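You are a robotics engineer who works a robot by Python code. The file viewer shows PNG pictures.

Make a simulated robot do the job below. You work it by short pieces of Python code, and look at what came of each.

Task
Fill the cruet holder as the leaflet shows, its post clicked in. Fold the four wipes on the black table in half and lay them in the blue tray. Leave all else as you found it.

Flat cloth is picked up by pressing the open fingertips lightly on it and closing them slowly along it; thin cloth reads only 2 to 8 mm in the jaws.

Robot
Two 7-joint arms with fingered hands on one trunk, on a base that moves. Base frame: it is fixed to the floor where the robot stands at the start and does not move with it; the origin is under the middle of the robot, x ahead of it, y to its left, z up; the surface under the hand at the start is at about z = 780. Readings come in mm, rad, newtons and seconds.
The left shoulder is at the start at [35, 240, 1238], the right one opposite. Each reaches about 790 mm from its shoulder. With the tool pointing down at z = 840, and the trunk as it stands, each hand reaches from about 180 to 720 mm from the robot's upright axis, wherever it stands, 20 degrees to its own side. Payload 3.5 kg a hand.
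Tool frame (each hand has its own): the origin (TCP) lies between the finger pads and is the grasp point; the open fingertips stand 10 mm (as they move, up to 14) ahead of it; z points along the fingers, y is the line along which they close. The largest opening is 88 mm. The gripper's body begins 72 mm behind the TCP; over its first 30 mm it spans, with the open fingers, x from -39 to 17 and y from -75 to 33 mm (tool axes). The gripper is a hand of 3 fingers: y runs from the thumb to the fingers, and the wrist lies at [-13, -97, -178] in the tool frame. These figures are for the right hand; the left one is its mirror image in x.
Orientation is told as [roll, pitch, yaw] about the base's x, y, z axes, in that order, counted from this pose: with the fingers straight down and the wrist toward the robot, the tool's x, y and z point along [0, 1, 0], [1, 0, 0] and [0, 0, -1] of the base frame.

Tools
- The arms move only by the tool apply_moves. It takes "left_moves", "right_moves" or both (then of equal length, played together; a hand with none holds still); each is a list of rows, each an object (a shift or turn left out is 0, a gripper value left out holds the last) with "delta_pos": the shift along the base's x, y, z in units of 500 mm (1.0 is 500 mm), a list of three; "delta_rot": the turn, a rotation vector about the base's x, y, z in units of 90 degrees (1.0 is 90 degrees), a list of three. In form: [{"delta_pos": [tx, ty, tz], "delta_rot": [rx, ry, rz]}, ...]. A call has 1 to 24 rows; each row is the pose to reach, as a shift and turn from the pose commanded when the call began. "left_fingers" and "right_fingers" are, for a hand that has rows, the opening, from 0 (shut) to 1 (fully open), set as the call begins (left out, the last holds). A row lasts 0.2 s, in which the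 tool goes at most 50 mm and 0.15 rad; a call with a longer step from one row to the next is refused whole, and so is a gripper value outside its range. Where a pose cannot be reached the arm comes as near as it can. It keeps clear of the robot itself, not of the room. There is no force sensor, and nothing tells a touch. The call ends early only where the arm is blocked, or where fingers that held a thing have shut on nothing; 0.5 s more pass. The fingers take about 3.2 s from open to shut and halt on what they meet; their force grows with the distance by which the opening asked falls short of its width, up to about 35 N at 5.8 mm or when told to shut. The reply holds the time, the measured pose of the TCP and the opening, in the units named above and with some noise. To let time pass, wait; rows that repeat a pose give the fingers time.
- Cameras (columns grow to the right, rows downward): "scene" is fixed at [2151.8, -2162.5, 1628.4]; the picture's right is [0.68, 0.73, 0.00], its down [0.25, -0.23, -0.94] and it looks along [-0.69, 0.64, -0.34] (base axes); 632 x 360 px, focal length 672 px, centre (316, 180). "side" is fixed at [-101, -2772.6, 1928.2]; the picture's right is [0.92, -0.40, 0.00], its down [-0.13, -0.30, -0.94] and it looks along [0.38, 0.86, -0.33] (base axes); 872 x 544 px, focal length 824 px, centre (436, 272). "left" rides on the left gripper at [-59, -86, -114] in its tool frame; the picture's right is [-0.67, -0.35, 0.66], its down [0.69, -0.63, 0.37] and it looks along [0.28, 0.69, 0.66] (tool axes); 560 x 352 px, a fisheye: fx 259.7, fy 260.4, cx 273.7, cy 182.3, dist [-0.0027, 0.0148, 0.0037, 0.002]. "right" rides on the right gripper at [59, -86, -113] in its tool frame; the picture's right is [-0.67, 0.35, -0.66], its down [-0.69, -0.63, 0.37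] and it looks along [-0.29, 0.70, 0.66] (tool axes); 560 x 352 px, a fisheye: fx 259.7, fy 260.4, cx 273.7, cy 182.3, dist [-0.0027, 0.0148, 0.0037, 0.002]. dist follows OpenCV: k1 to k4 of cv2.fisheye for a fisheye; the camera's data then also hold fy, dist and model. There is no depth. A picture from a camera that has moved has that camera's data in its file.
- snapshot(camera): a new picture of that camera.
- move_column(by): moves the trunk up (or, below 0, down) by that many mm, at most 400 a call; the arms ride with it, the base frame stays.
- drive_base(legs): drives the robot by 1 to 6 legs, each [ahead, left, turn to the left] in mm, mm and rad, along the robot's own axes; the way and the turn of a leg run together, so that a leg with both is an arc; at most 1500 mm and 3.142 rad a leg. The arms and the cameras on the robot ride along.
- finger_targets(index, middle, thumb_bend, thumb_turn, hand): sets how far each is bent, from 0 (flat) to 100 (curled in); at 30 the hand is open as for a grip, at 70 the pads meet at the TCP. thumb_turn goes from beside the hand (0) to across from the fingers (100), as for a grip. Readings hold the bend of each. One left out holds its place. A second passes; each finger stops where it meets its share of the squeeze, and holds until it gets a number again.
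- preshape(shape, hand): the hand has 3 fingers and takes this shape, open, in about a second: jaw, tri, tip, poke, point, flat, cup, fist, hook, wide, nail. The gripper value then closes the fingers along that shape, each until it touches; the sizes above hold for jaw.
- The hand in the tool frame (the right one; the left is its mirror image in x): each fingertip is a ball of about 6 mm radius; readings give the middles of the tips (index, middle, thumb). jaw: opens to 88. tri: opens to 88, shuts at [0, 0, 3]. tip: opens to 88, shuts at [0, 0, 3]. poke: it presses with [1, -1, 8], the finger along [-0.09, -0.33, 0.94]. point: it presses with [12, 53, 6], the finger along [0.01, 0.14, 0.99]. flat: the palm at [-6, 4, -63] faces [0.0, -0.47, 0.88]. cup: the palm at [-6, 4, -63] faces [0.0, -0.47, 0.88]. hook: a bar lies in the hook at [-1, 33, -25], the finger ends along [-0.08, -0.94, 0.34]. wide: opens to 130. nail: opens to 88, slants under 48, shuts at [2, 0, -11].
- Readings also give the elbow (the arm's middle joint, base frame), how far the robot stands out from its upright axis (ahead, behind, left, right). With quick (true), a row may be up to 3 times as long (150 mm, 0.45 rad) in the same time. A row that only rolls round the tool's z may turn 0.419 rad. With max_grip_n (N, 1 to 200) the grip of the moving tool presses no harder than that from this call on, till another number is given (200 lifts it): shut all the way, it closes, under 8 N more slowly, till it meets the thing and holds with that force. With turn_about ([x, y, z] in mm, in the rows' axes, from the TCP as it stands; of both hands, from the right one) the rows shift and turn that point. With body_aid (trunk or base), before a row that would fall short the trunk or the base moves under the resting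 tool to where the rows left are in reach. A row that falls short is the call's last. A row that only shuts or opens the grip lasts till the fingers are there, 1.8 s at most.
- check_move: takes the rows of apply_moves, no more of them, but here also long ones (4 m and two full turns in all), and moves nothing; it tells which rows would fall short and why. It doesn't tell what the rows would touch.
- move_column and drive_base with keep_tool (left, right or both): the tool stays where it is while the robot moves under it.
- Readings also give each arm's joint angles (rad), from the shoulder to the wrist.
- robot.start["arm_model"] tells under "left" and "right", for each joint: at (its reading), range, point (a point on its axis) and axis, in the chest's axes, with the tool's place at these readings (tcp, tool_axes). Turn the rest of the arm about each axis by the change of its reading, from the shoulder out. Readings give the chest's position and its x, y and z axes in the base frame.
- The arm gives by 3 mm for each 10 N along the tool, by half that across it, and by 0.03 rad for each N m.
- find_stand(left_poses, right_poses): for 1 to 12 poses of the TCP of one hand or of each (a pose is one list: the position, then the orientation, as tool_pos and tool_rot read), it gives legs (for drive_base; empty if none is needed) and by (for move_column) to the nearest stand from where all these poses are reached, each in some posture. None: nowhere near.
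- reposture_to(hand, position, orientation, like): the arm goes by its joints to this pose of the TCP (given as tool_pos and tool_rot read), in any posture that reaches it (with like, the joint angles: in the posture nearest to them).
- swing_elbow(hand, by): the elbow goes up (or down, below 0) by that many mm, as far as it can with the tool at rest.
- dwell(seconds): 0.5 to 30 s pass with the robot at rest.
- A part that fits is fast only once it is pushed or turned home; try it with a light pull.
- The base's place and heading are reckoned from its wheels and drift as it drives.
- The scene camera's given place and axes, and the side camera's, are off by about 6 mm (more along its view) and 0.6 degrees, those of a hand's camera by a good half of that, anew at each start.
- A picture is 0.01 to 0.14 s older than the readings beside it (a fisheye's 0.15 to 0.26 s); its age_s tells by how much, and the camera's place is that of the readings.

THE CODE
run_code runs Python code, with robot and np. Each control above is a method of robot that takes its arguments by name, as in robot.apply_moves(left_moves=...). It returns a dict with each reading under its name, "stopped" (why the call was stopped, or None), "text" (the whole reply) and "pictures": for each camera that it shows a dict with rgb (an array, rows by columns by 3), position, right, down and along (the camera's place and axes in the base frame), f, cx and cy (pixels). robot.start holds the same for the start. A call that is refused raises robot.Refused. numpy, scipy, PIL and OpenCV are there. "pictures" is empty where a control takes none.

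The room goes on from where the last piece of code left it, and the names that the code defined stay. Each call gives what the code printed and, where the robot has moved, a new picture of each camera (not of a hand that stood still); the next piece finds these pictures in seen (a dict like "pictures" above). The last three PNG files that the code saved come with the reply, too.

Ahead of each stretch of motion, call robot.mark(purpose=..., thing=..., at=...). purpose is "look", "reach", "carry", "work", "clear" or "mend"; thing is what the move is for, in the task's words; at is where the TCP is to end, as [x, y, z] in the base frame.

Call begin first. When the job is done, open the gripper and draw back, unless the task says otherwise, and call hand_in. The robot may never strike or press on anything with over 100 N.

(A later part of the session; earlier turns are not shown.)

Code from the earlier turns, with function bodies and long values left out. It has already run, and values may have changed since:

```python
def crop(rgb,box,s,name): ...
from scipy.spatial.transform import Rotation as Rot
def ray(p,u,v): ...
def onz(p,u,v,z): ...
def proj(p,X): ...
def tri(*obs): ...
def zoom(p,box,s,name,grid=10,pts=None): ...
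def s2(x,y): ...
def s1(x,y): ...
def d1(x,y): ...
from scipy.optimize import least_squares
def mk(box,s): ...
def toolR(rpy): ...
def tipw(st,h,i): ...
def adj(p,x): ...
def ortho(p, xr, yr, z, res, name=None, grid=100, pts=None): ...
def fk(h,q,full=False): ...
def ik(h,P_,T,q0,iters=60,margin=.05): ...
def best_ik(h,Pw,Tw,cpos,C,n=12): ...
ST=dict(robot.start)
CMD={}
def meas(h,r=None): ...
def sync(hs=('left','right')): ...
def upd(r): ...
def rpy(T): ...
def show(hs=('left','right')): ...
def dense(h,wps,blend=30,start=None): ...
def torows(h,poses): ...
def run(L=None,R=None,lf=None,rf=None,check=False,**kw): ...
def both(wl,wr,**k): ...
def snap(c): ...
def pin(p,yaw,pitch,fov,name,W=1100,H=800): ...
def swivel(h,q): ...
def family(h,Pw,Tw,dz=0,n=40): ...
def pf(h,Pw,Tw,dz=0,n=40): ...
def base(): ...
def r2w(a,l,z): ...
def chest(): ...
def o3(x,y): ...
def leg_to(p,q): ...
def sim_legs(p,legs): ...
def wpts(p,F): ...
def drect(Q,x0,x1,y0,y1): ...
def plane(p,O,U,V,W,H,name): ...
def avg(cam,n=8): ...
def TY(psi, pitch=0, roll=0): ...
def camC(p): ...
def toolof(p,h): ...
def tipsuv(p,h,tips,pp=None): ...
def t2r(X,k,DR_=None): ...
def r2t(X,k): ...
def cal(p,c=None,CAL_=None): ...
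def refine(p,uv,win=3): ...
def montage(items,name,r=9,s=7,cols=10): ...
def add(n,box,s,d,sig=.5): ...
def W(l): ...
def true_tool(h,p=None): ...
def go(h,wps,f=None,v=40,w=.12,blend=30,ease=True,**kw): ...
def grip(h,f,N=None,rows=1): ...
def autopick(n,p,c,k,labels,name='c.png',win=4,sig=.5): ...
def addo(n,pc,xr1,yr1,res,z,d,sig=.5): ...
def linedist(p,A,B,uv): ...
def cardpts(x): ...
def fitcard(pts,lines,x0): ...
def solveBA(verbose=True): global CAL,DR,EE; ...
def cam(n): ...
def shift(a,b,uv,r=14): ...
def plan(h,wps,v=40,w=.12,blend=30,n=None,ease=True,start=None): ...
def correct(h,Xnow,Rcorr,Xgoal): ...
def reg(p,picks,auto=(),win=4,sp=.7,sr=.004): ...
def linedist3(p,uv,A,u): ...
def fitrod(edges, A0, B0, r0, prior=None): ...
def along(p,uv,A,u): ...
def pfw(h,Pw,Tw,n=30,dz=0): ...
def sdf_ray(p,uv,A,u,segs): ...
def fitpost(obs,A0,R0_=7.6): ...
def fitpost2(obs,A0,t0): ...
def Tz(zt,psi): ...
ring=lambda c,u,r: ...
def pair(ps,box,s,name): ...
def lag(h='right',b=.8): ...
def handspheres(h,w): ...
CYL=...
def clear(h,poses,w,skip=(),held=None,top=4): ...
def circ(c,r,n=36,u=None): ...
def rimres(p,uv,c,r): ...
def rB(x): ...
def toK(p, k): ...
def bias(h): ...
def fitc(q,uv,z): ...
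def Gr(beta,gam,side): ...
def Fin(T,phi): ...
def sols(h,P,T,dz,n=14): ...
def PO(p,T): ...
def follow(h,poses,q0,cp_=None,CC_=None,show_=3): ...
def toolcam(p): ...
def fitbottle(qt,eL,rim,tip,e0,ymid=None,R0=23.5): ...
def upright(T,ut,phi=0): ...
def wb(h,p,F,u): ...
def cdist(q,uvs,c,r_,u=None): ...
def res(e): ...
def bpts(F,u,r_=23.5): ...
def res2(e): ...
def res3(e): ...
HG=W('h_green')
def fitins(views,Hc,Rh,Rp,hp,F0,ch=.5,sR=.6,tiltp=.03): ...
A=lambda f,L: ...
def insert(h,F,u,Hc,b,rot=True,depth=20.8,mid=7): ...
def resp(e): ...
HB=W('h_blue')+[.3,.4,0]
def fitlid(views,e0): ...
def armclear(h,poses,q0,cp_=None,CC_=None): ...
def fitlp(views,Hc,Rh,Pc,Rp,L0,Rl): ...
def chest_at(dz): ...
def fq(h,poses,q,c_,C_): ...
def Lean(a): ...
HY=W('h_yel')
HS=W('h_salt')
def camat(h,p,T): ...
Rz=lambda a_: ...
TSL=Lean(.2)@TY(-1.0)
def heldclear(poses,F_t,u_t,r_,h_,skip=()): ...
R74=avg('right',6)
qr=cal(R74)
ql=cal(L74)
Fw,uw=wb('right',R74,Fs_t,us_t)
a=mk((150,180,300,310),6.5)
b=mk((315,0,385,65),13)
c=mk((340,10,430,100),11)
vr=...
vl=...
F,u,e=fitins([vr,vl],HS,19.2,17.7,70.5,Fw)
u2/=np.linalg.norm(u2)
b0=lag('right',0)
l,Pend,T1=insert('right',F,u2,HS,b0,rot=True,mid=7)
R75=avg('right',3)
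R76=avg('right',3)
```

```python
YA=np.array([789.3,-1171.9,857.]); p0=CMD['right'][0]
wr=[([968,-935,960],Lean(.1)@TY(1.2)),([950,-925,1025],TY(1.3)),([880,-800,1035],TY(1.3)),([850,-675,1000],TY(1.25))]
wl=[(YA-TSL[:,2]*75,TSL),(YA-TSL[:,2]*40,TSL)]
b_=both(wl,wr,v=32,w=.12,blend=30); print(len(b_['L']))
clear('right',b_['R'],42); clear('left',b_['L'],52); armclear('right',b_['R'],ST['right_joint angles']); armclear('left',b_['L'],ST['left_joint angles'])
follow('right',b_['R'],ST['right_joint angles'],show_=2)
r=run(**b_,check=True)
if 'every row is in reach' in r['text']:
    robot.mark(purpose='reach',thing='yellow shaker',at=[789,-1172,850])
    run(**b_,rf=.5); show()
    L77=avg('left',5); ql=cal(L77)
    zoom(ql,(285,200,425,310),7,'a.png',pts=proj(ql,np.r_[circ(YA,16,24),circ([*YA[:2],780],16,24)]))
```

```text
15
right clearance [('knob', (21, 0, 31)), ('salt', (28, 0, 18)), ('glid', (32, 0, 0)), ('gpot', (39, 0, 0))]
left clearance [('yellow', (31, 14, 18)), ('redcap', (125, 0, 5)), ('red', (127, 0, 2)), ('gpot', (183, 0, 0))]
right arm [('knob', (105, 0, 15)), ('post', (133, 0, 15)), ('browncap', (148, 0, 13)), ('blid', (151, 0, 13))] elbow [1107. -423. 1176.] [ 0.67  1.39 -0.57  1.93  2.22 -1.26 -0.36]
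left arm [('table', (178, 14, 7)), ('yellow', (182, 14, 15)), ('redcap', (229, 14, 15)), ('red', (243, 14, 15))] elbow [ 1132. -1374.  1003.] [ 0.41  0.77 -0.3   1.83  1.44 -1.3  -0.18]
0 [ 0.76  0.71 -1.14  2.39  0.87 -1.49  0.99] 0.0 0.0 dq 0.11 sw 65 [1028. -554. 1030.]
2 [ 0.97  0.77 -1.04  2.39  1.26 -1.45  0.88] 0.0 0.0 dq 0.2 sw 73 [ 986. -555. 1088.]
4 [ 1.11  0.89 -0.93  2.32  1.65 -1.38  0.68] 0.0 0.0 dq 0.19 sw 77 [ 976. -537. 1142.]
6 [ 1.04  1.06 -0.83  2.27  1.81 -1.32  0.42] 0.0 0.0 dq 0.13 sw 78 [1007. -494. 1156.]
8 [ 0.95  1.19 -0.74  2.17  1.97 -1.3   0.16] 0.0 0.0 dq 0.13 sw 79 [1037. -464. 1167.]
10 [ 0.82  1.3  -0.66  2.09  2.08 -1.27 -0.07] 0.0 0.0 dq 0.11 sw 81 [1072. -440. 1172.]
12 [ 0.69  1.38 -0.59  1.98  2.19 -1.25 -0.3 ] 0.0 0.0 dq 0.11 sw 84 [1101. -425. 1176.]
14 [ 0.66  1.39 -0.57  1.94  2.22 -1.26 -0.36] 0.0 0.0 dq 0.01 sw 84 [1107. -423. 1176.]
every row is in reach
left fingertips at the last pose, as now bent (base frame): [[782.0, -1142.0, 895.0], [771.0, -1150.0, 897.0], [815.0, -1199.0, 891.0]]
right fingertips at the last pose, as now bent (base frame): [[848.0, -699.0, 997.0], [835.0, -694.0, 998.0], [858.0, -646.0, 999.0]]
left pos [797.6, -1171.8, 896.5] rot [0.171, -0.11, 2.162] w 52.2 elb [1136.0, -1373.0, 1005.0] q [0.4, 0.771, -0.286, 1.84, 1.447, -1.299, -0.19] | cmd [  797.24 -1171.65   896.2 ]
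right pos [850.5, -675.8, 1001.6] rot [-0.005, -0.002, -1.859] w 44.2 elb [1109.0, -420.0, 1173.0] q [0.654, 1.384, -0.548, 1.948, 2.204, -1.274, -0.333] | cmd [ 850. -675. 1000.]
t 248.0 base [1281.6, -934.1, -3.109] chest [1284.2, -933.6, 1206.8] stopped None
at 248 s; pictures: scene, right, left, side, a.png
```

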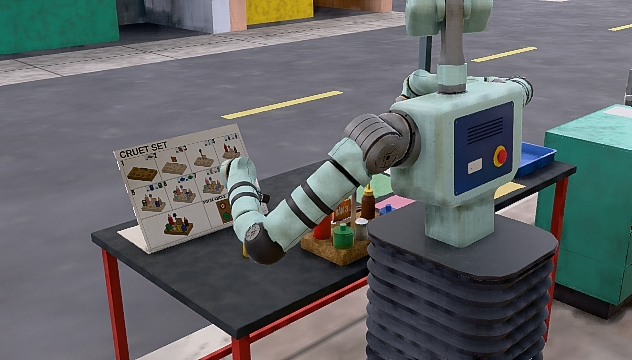

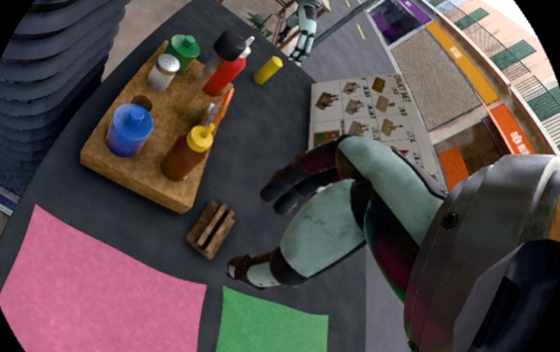

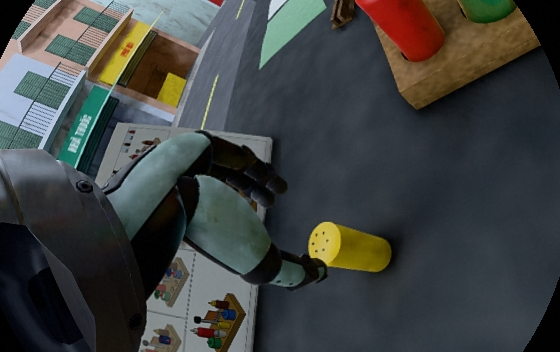

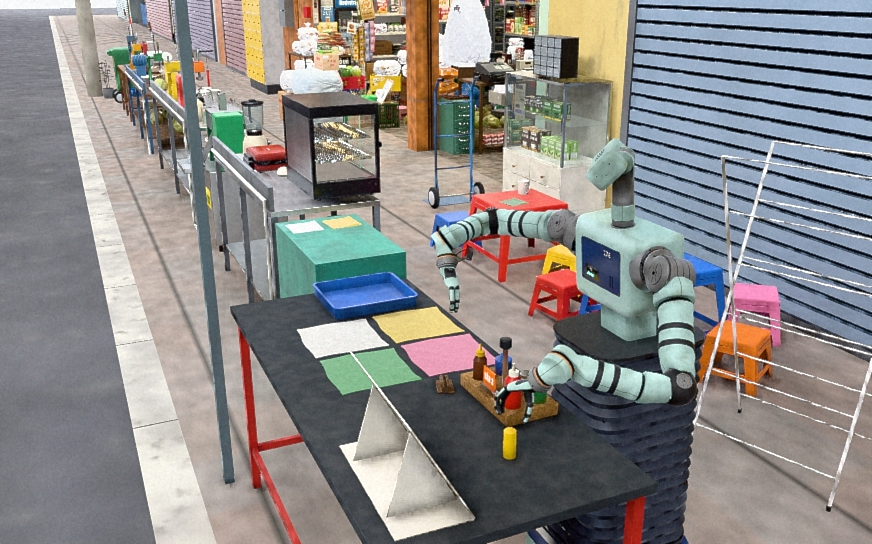

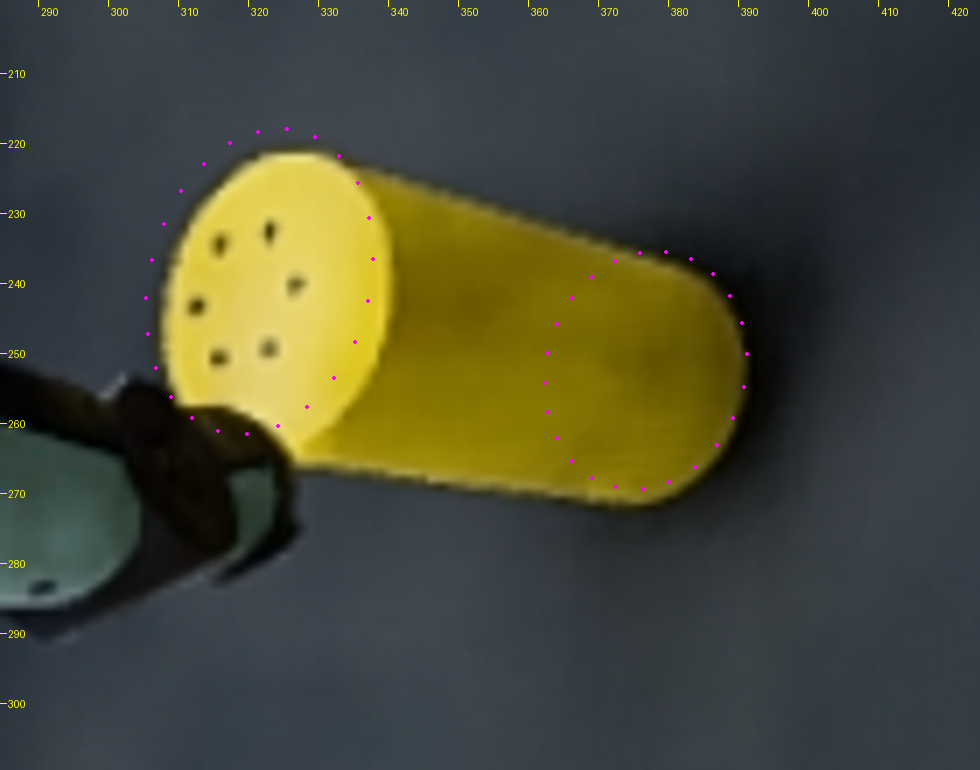

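```python
a=mk((285,200,425,310),7)
rim=A(a,[(295,151),(350,170),(388,240),(388,330),(355,405),(310,445),(175,395),(161,325),(180,240),(235,172)])
foot=A(a,[(680,266),(725,300),(746,365),(728,445),(680,492),(630,506)])
def resp(e): return np.r_[cdist(ql,rim,[e[0],e[1],e[2]],e[3]),cdist(ql,foot,[e[0],e[1],780],e[3]-.3)]
s=least_squares(resp,[*YA,16]); print(s.x,np.round(s.fun,1)); YA=s.x[:3].copy(); RY=s.x[3]
o,T=true_tool('left',L77); bL=o-CMD['left'][0]; print(bL)
Py=np.array([*YA[:2],YA[2]-8.5])-3*TSL[:,2]-1.3*TSL[:,0]+1.5*TSL[:,1]-bL
go('left',[(Py+[0,0,18],TSL),(Py,TSL)],f=.54,v=18,blend=8); print(lag('left',0))
grip('left',0,N=5); show(['left']); print(ST['left_fingertips'],ST['left_bend'])
L78=avg('left',4); ql=cal(L78)
zoom(ql,(250,180,400,300),6.5,'a.png',pts=proj(ql,np.r_[circ(YA,RY,24),circ([*YA[:2],780],RY,24)]))
```

```text
[  789.18 -1173.89   854.04    16.4 ] [-0.2 -0.1 -0.2 -0.   0.2 -0.  -0.3  0.   0.2 -0.   0.4  0.1 -0.1  0.1 -0.1  0.2]
[0.52 0.61 0.13]
-0.5
left pos [789.8, -1172.8, 847.8] rot [0.171, -0.11, 2.162] w 26.2 elb [1140.0, -1357.0, 988.0] q [0.375, 0.7, -0.314, 1.71, 1.389, -1.197, -0.342] | cmd [  789.46 -1172.51   848.3 ]
t 251.0 base [1281.6, -934.1, -3.109] chest [1284.0, -933.6, 1206.8] stopped None
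[[-5.3, 16.8, 4.0], [8.5, 18.4, 3.3], [-0.5, -22.3, 2.1]] [60.0, 59.0, 56.0, 100.0]
at 251 s; pictures: scene, left, side, a.png
```

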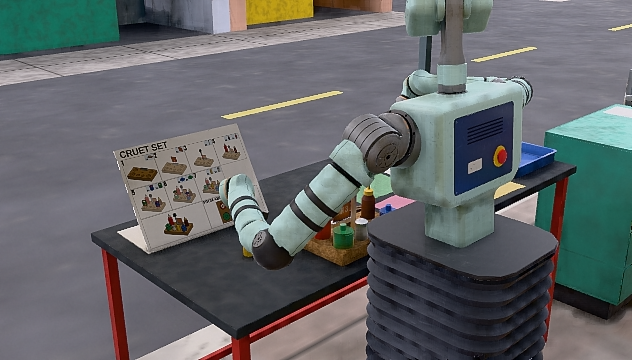

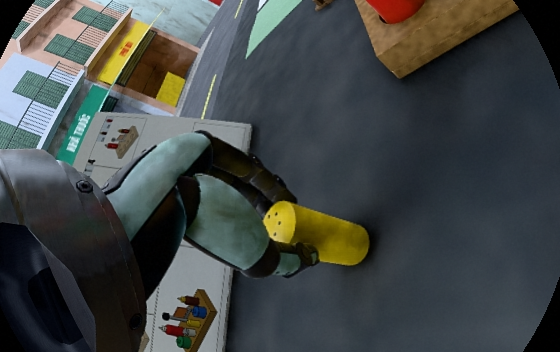

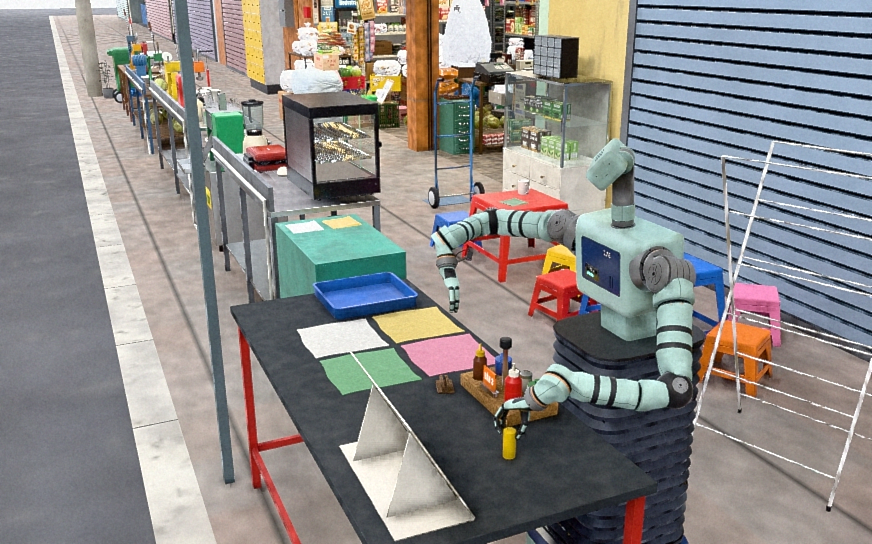

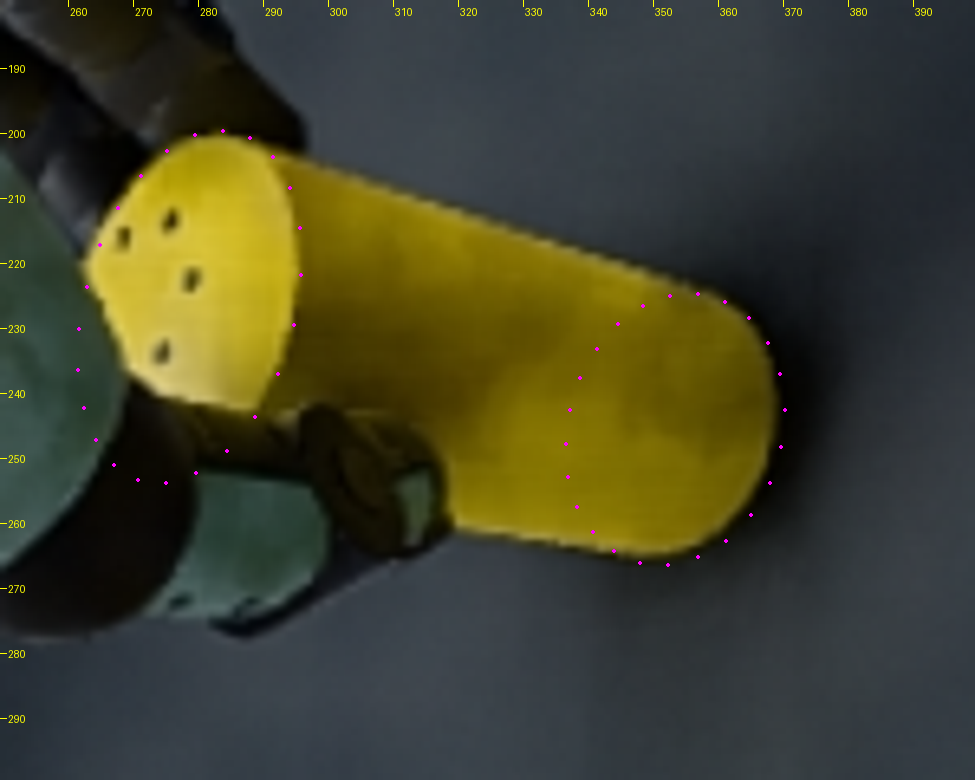

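```python
del CYL['yellow']
o,T=true_tool('left',L78); YF=np.array([YA[0]-.3,YA[1]+.3,779.5]); Fy_t=T.T@(YF-o); uy_t=T.T@np.array([0,0,1.]); print(Fy_t,uy_t)
TF=Rz(.05)@TSL; Pp=HY+[0,0,12]-TF@Fy_t-np.array([-1,0.5,1.])
pl=plan('left',[(Py+[2,0,90],TSL),([840,-1040,1060],Rz(-.1)@TSL),([925,-890,1078],Rz(-.2)@TSL),([Pp[0]+4,Pp[1]+4,1040],Rz(-.15)@TSL),(Pp+[0,0,30],TF),(Pp,TF)],v=32,w=.1,blend=32)
print(len(pl),Pp); clear('left',pl+[(Pp-[0,0,33],TF)],26,top=5); heldclear(pl,Fy_t,uy_t,16,76); armclear('left',pl+[(Pp-[0,0,33],TF)],ST['left_joint angles']); follow('left',pl,ST['left_joint angles'],show_=3)
r=run(L=pl,check=True)
```

```text
[-9.69 -8.16 67.13] [ 0.17  0.11 -0.98]
23 [ 970.74 -864.74  895.56]
left clearance [('bpot', (14, 23, 1)), ('salt', (16, 23, 20)), ('knob', (22, 21, 31)), ('blid', (22, 23, 4)), ('post', (33, 23, 31))]
held [('knob', (16, 15)), ('salt', (21, 20)), ('bpot', (26, 22)), ('post', (38, 20))]
left arm [('knob', (92, 23, 15)), ('glid', (111, 23, 13)), ('post', (115, 23, 15)), ('redcap', (115, 23, 13))] elbow [ 1031. -1231.   995.] [ 0.82  0.36 -1.34  2.09  0.62 -1.58  1.23]
0 [ 0.4   0.72 -0.31  1.75  1.4  -1.24 -0.27] 0.0 0.0 dq 0.07 sw 49 [ 1133. -1364.   993.]
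3 [ 0.51  0.83 -0.31  1.93  1.52 -1.41  0.  ] 0.0 0.0 dq 0.1 sw 52 [ 1108. -1384.  1029.]
6 [ 0.69  0.83 -0.4   2.09  1.55 -1.55  0.31] 0.0 0.0 dq 0.1 sw 54 [ 1067. -1373.  1054.]
9 [ 0.91  0.76 -0.53  2.19  1.59 -1.68  0.6 ] 0.0 0.0 dq 0.1 sw 58 [ 1017. -1343.  1084.]
12 [ 1.07  0.6  -0.71  2.24  1.52 -1.77  0.87] 0.0 0.0 dq 0.09 sw 61 [  977. -1287.  1095.]
15 [ 1.16  0.41 -0.91  2.28  1.39 -1.87  1.16] 0.0 0.0 dq 0.12 sw 64 [  958. -1223.  1096.]
18 [ 0.99  0.33 -1.13  2.27  1.04 -1.89  1.3 ] 0.0 0.0 dq 0.13 sw 61 [  989. -1214.  1038.]
21 [ 0.86  0.34 -1.28  2.16  0.74 -1.72  1.28] 0.0 0.0 dq 0.06 sw 59 [ 1019. -1225.  1004.]
22 [ 0.86  0.35 -1.29  2.16  0.73 -1.71  1.27] 0.0 0.0 dq 0.01 sw 59 [ 1020. -1226.  1003.]
every row is in reach
left fingertips at the last pose, as now bent (base frame): [[965.0, -848.0, 893.0], [953.0, -856.0, 896.0], [984.0, -882.0, 891.0]]
at 251 s; pictures: scene, side
```

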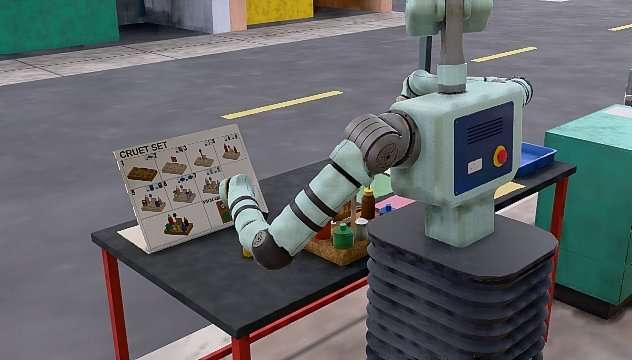

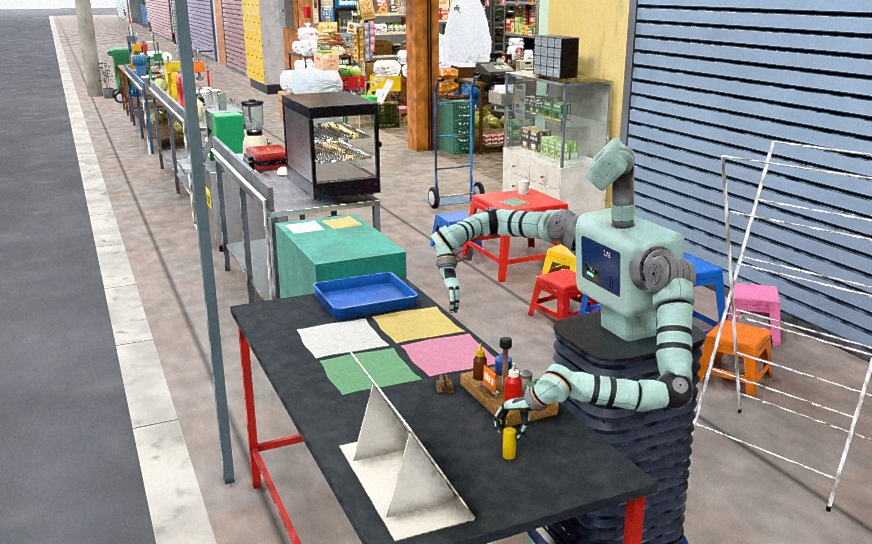

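```python
pl=plan('left',[(Py+[2,0,90],TSL),([840,-1040,1065],Rz(-.1)@TSL),([930,-890,1090],Rz(-.2)@TSL),([Pp[0]+6,Pp[1]+4,1050],Rz(-.15)@TSL),(Pp+[0,0,30],TF),(Pp,TF)],v=32,w=.1,blend=32,n=24)
heldclear(pl,Fy_t,uy_t,16,76)
robot.mark(purpose='carry',thing='yellow shaker',at=[971,-865,863])
run(L=pl); show(['left']); print(ST['left_fingertips'])
L79=avg('left',6); R79=avg('right',8); qr=cal(R79); ql=cal(L79)
Fw,uw=wb('left',L79,Fy_t,uy_t); print(Fw,uw,HY)
zoom(ql,(250,180,400,300),6.5,'a.png',pts=proj(ql,np.r_[circ(Fw+74.5*uw,16,24,uw),circ(Fw,16,24,uw),circ(HY,17.3,24)]))
zoom(qr,(100,50,190,165),8,'b.png',pts=proj(qr,np.r_[circ(Fw+74.5*uw,16,18,uw),circ(Fw,16,18,uw),circ(HY,17.3,18),circ(HB,27.3,24)]))
```

```text
held [('salt', (21, 21)), ('knob', (26, 16)), ('bpot', (26, 23)), ('post', (38, 21))]
left pos [970.9, -864.4, 895.5] rot [0.171, -0.112, 2.211] w 25.3 elb [1021.0, -1228.0, 1008.0] q [0.864, 0.363, -1.299, 2.171, 0.723, -1.693, 1.279] | cmd [ 970.74 -864.74  895.56]
t 256.1 base [1281.6, -934.1, -3.109] chest [1284.2, -932.3, 1207.3] stopped None
[[-4.7, 16.8, 4.4], [8.5, 18.4, 3.3], [-0.5, -22.3, 2.1]]
[ 969.87 -865.22  827.09] [ 0. -0.  1.] [ 968.85 -865.95  816.27]
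at 256 s; pictures: scene, left, side, a.png, b.png
```

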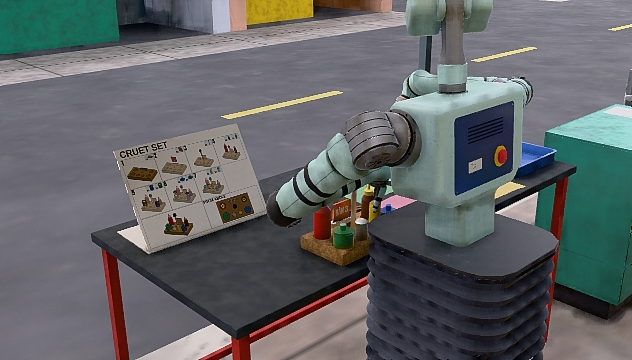

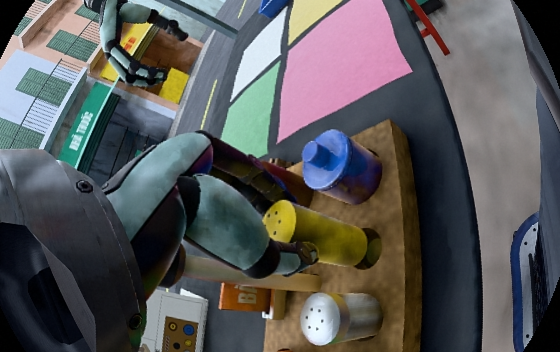

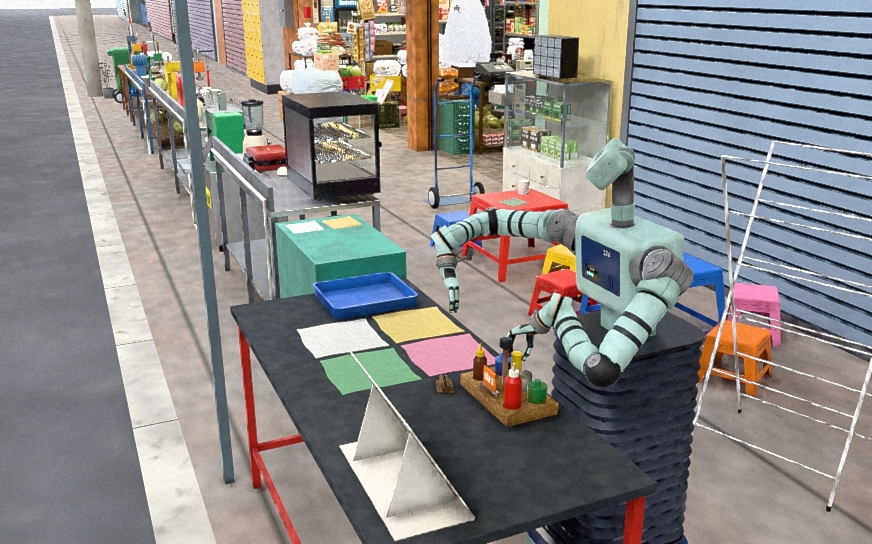

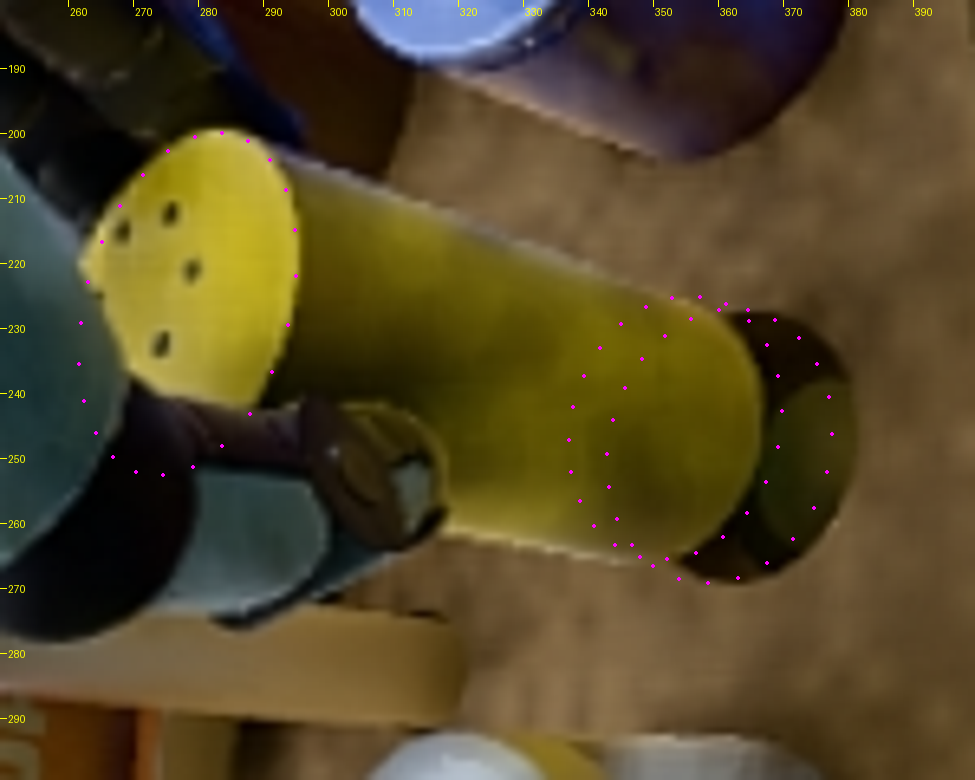

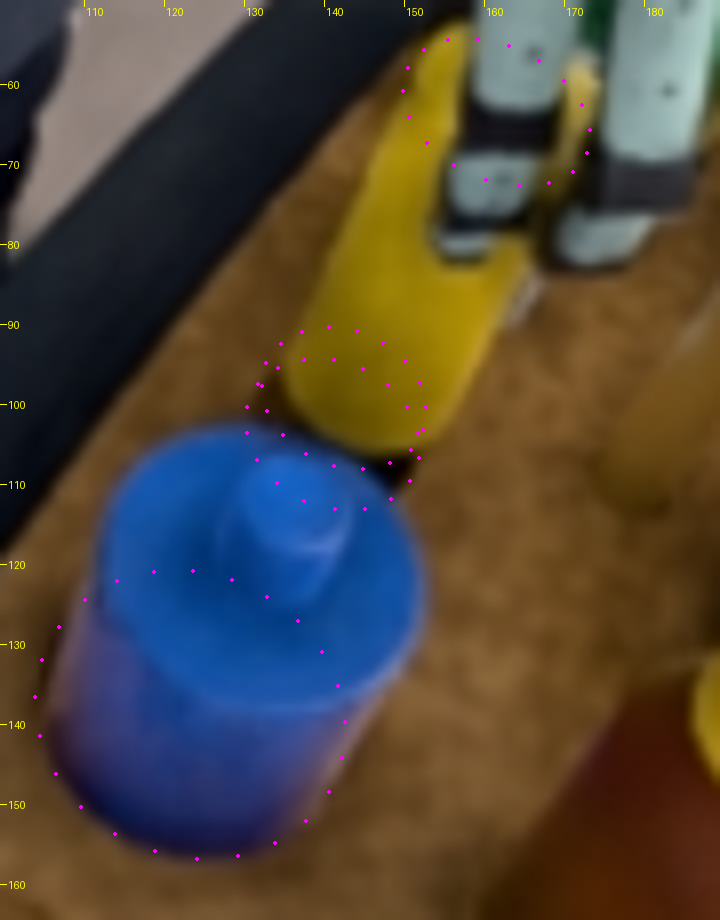

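```python
a=mk((250,180,400,300),6.5); b=mk((100,50,190,165),8)
vl=dict(q=ql,hole=A(a,[(745,311),(800,325),(845,375),(858,440),(840,520),(790,570),(735,585),(690,570)]),foot=A(a,[(715,308),(750,350),(763,420),(748,490),(705,545),(650,565)]),
  edge=A(a,[(330,165),(500,230),(660,290),(460,533),(600,558)]),rim=A(a,[(220,128),(268,148),(297,210),(296,300),(268,385),(150,168),(100,228)]),circ=[(HB,27.3,A(a,[(680,163),(760,135),(815,75),(843,10)]))])
vr=dict(q=qr,edge=A(b,[(410,70),(355,200),(297,335),(527,270),(490,340),(455,400)]),foot=A(b,[(285,375),(305,422),(350,450),(400,455),(440,428)]),hole=A(b,[(252,410),(410,475)]),
  circ=[(HB,27.3,A(b,[(38,690),(48,765),(100,828),(190,860),(270,845),(325,800)]))])
F,u,e=fitins([vl,vr],HY,17.5,16,74.5,Fw)
```

```text
foot [ 967.   -865.91  831.06] +- [0.54 0.34 0.85] tilt [33.79 11.79] Rp,Rh,h [15.91 17.17 73.77] to go [  1.85  -0.04 -14.79] rms 0.72 max 2.6
  cam [-1.49  0.14  1.17] [-0.32  6.7  -1.42]
  cam [ 0.06 -0.19 -0.15] [ 0.6  -0.04  0.1 ]
at 256 s; pictures: none, as the robot has not moved
```

```python
Rc=Rot.align_vectors([[0,0,1.]],[u])[0].as_matrix()
P1,T1=correct('left',F,Rc,HY+[0.3,0,3.5])
go('left',[(P1,T1)],v=5); show(['left'])
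L80=avg('left',6); R80=avg('right',8); qr=cal(R80); ql=cal(L80)
zoom(ql,(320,210,400,290),11,'a.png')
zoom(qr,(115,70,175,130),13,'b.png',pts=proj(qr,np.r_[circ(HY+[0,0,3.5],16,18),circ(HY+[0,0,33.5],16,18)]))
```

```text
left pos [971.0, -865.0, 884.3] rot [0.133, -0.096, 2.217] w 25.3 elb [1023.0, -1232.0, 1006.0] q [0.852, 0.375, -1.299, 2.145, 0.721, -1.63, 1.258] | cmd [ 970.72 -865.54  884.36]
t 257.3 base [1281.6, -934.1, -3.109] chest [1284.3, -932.4, 1207.3] stopped None
at 257 s; pictures: scene, left, side, a.png, b.png
```

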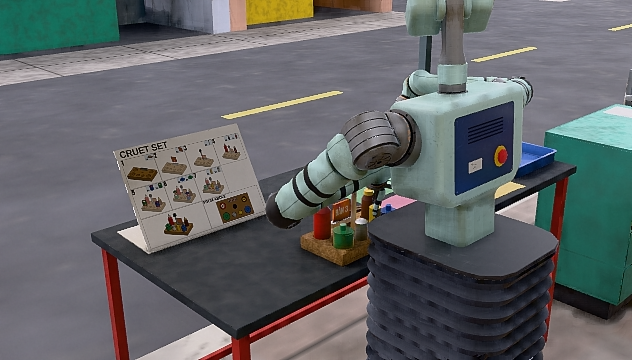

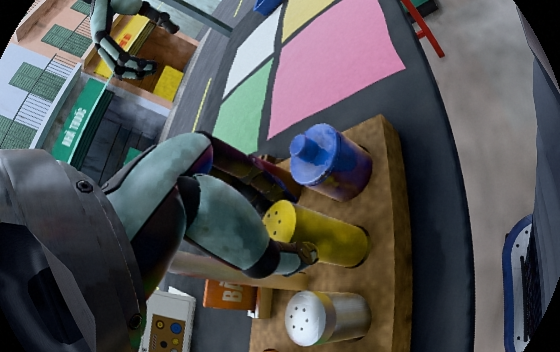

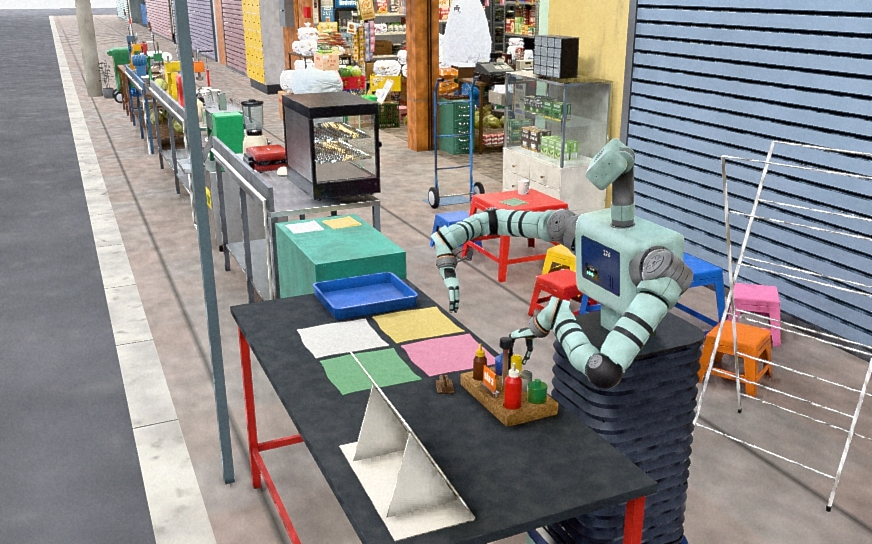

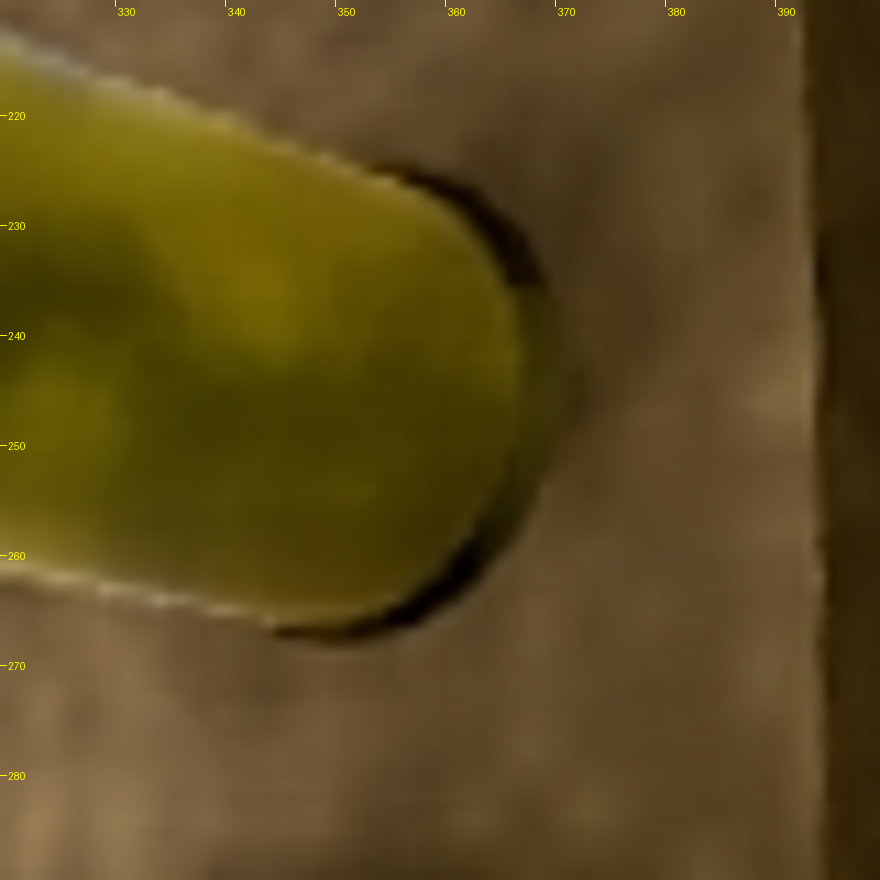

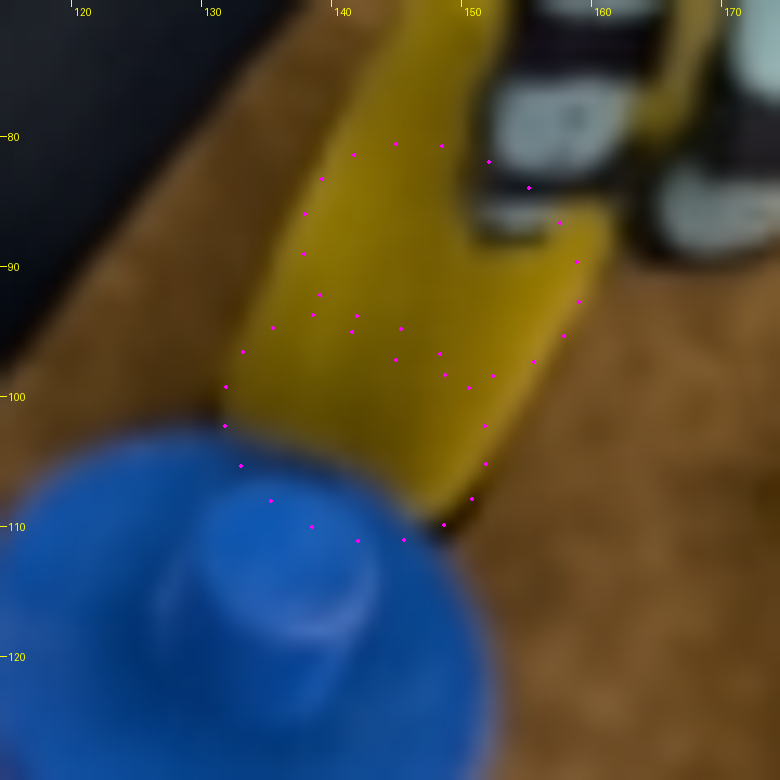

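```python
b0=lag('left',0)
go('left',[(P1+[-.2,-.2,-10],T1)],v=4); l=lag('left',b0); L81=avg('left',2)
dd=np.abs(L81['rgb'][203:240,268:292].astype(float)-L80['rgb'][203:240,268:292]).mean(); print(l,dd,ST['left_width'])
if l<.9 and dd<12:
    go('left',[(P1+[-.2,-.2,-24.3],T1)],v=5); print(lag('left',b0))
show(['left']); L82=avg('left',3); pair([L80,L81,L82],(255,185,385,285),3,'a.png'); clear('left',[CMD['left']],38)
```

```text
0.2 2.3656156156156154 25.3
1.4
left pos [971.5, -865.2, 861.4] rot [0.133, -0.098, 2.215] w 25.3 elb [1028.0, -1236.0, 1002.0] q [0.834, 0.382, -1.346, 2.1, 0.646, -1.548, 1.246] | cmd [ 970.52 -865.74  860.06]
t 259.6 base [1281.6, -934.1, -3.109] chest [1284.5, -932.5, 1206.7] stopped None
left clearance [('bpot', (11, 0, 1)), ('salt', (12, 0, 20)), ('knob', (19, 0, 31)), ('blid', (20, 0, 4))]
at 260 s; pictures: scene, left, side, a.png
```

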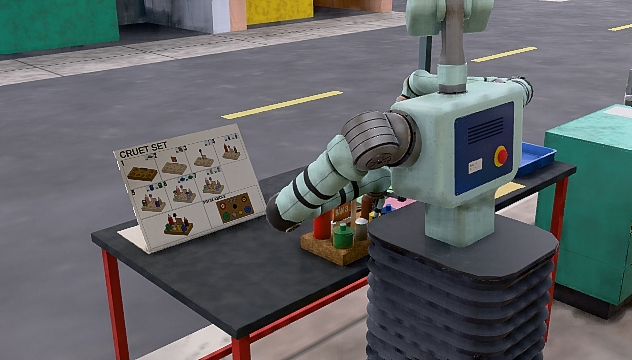

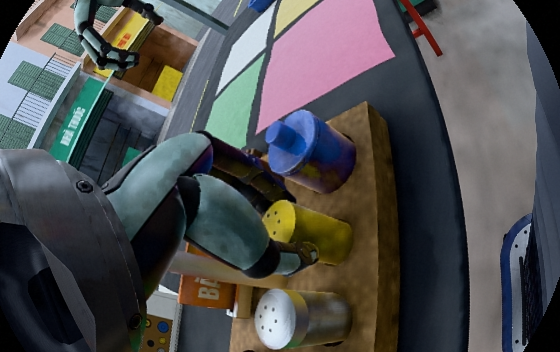

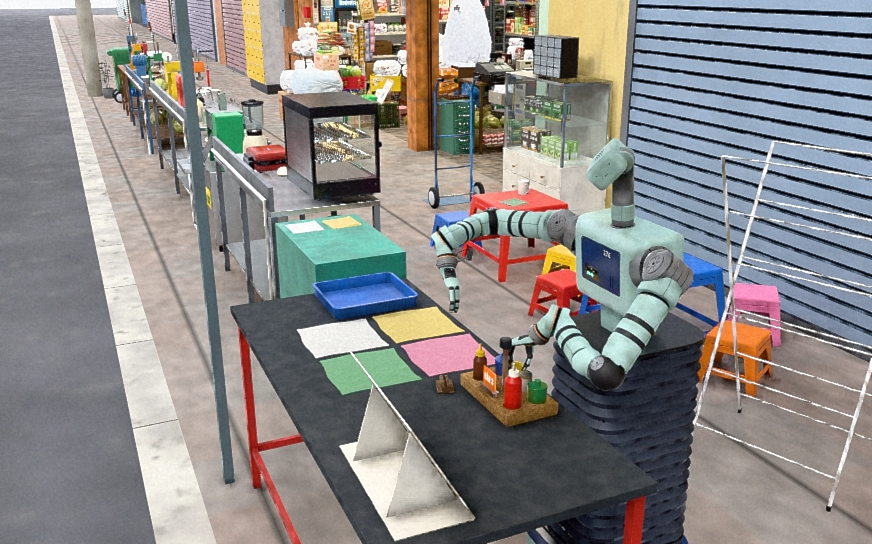

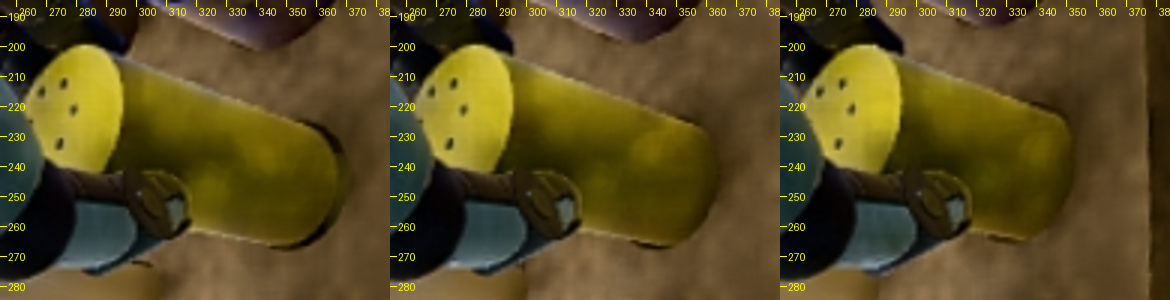

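```python
robot.mark(purpose='clear',thing='yellow shaker',at=[790,-1040,1050])
r=upd(robot.finger_targets(index=54,middle=54,thumb_bend=50,hand='left')); print(ST['left_fingertips'],ST['left_width'])
CYL['yellow']=(HY[:2].copy(),16,795,873)
p0,T0=CMD['left']
pl=plan('left',[(p0+[1,0,45],T0),(p0+[6,4,150],Lean(.1)@TY(-1.1)),([925,-900,1060],TY(-1.0)),([790,-1040,1050],TY(-.45))],v=32,w=.11,blend=30)
clear('left',pl,38,skip=('yellow',)); armclear('left',pl,ST['left_joint angles'])
r=run(L=pl,check=True)
if 'every row is in reach' in r['text']:
    run(L=pl); show()
    R83=avg('right',8); S83=avg('scene',8); D83=avg('side',8)
    zoom(R83,(70,20,250,220),5,'a.png'); zoom(S83,(290,160,420,275),8,'b.png'); zoom(D83,(450,325,575,435),8,'c.png')
```

```text
[[-5.1, 21.9, 3.6], [8.6, 24.1, 2.7], [2.5, -28.7, 1.8]] 36.3
left clearance [('salt', (15, 0, 18)), ('knob', (19, 0, 31)), ('bpot', (21, 0, 0)), ('blid', (26, 0, 1))]
left arm [('knob', (97, 0, 15)), ('redcap', (118, 0, 13)), ('post', (122, 0, 15)), ('glid', (124, 0, 13))] elbow [  992. -1330.  1122.] [ 1.07  0.78 -0.71  1.98  1.48 -1.81  1.29]
every row is in reach
left fingertips at the last pose, as now bent (base frame): [[772.0, -1027.0, 1046.0], [765.0, -1039.0, 1047.0], [816.0, -1054.0, 1048.0]]
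left pos [790.2, -1039.9, 1049.6] rot [0.002, 0.002, 2.721] w 38.0 elb [994.0, -1333.0, 1127.0] q [1.087, 0.798, -0.719, 1.99, 1.489, -1.792, 1.292] | cmd [  790. -1040.  1050.]
right pos [850.1, -675.5, 1001.0] rot [-0.003, -0.004, -1.859] w 44.2 elb [1109.0, -420.0, 1172.0] q [0.654, 1.384, -0.548, 1.95, 2.204, -1.272, -0.333] | cmd [ 850. -675. 1000.]
t 264.1 base [1281.6, -934.1, -3.109] chest [1283.5, -933.0, 1206.3] stopped None
at 264 s; pictures: scene, left, side, a.png, b.png, c.png
```

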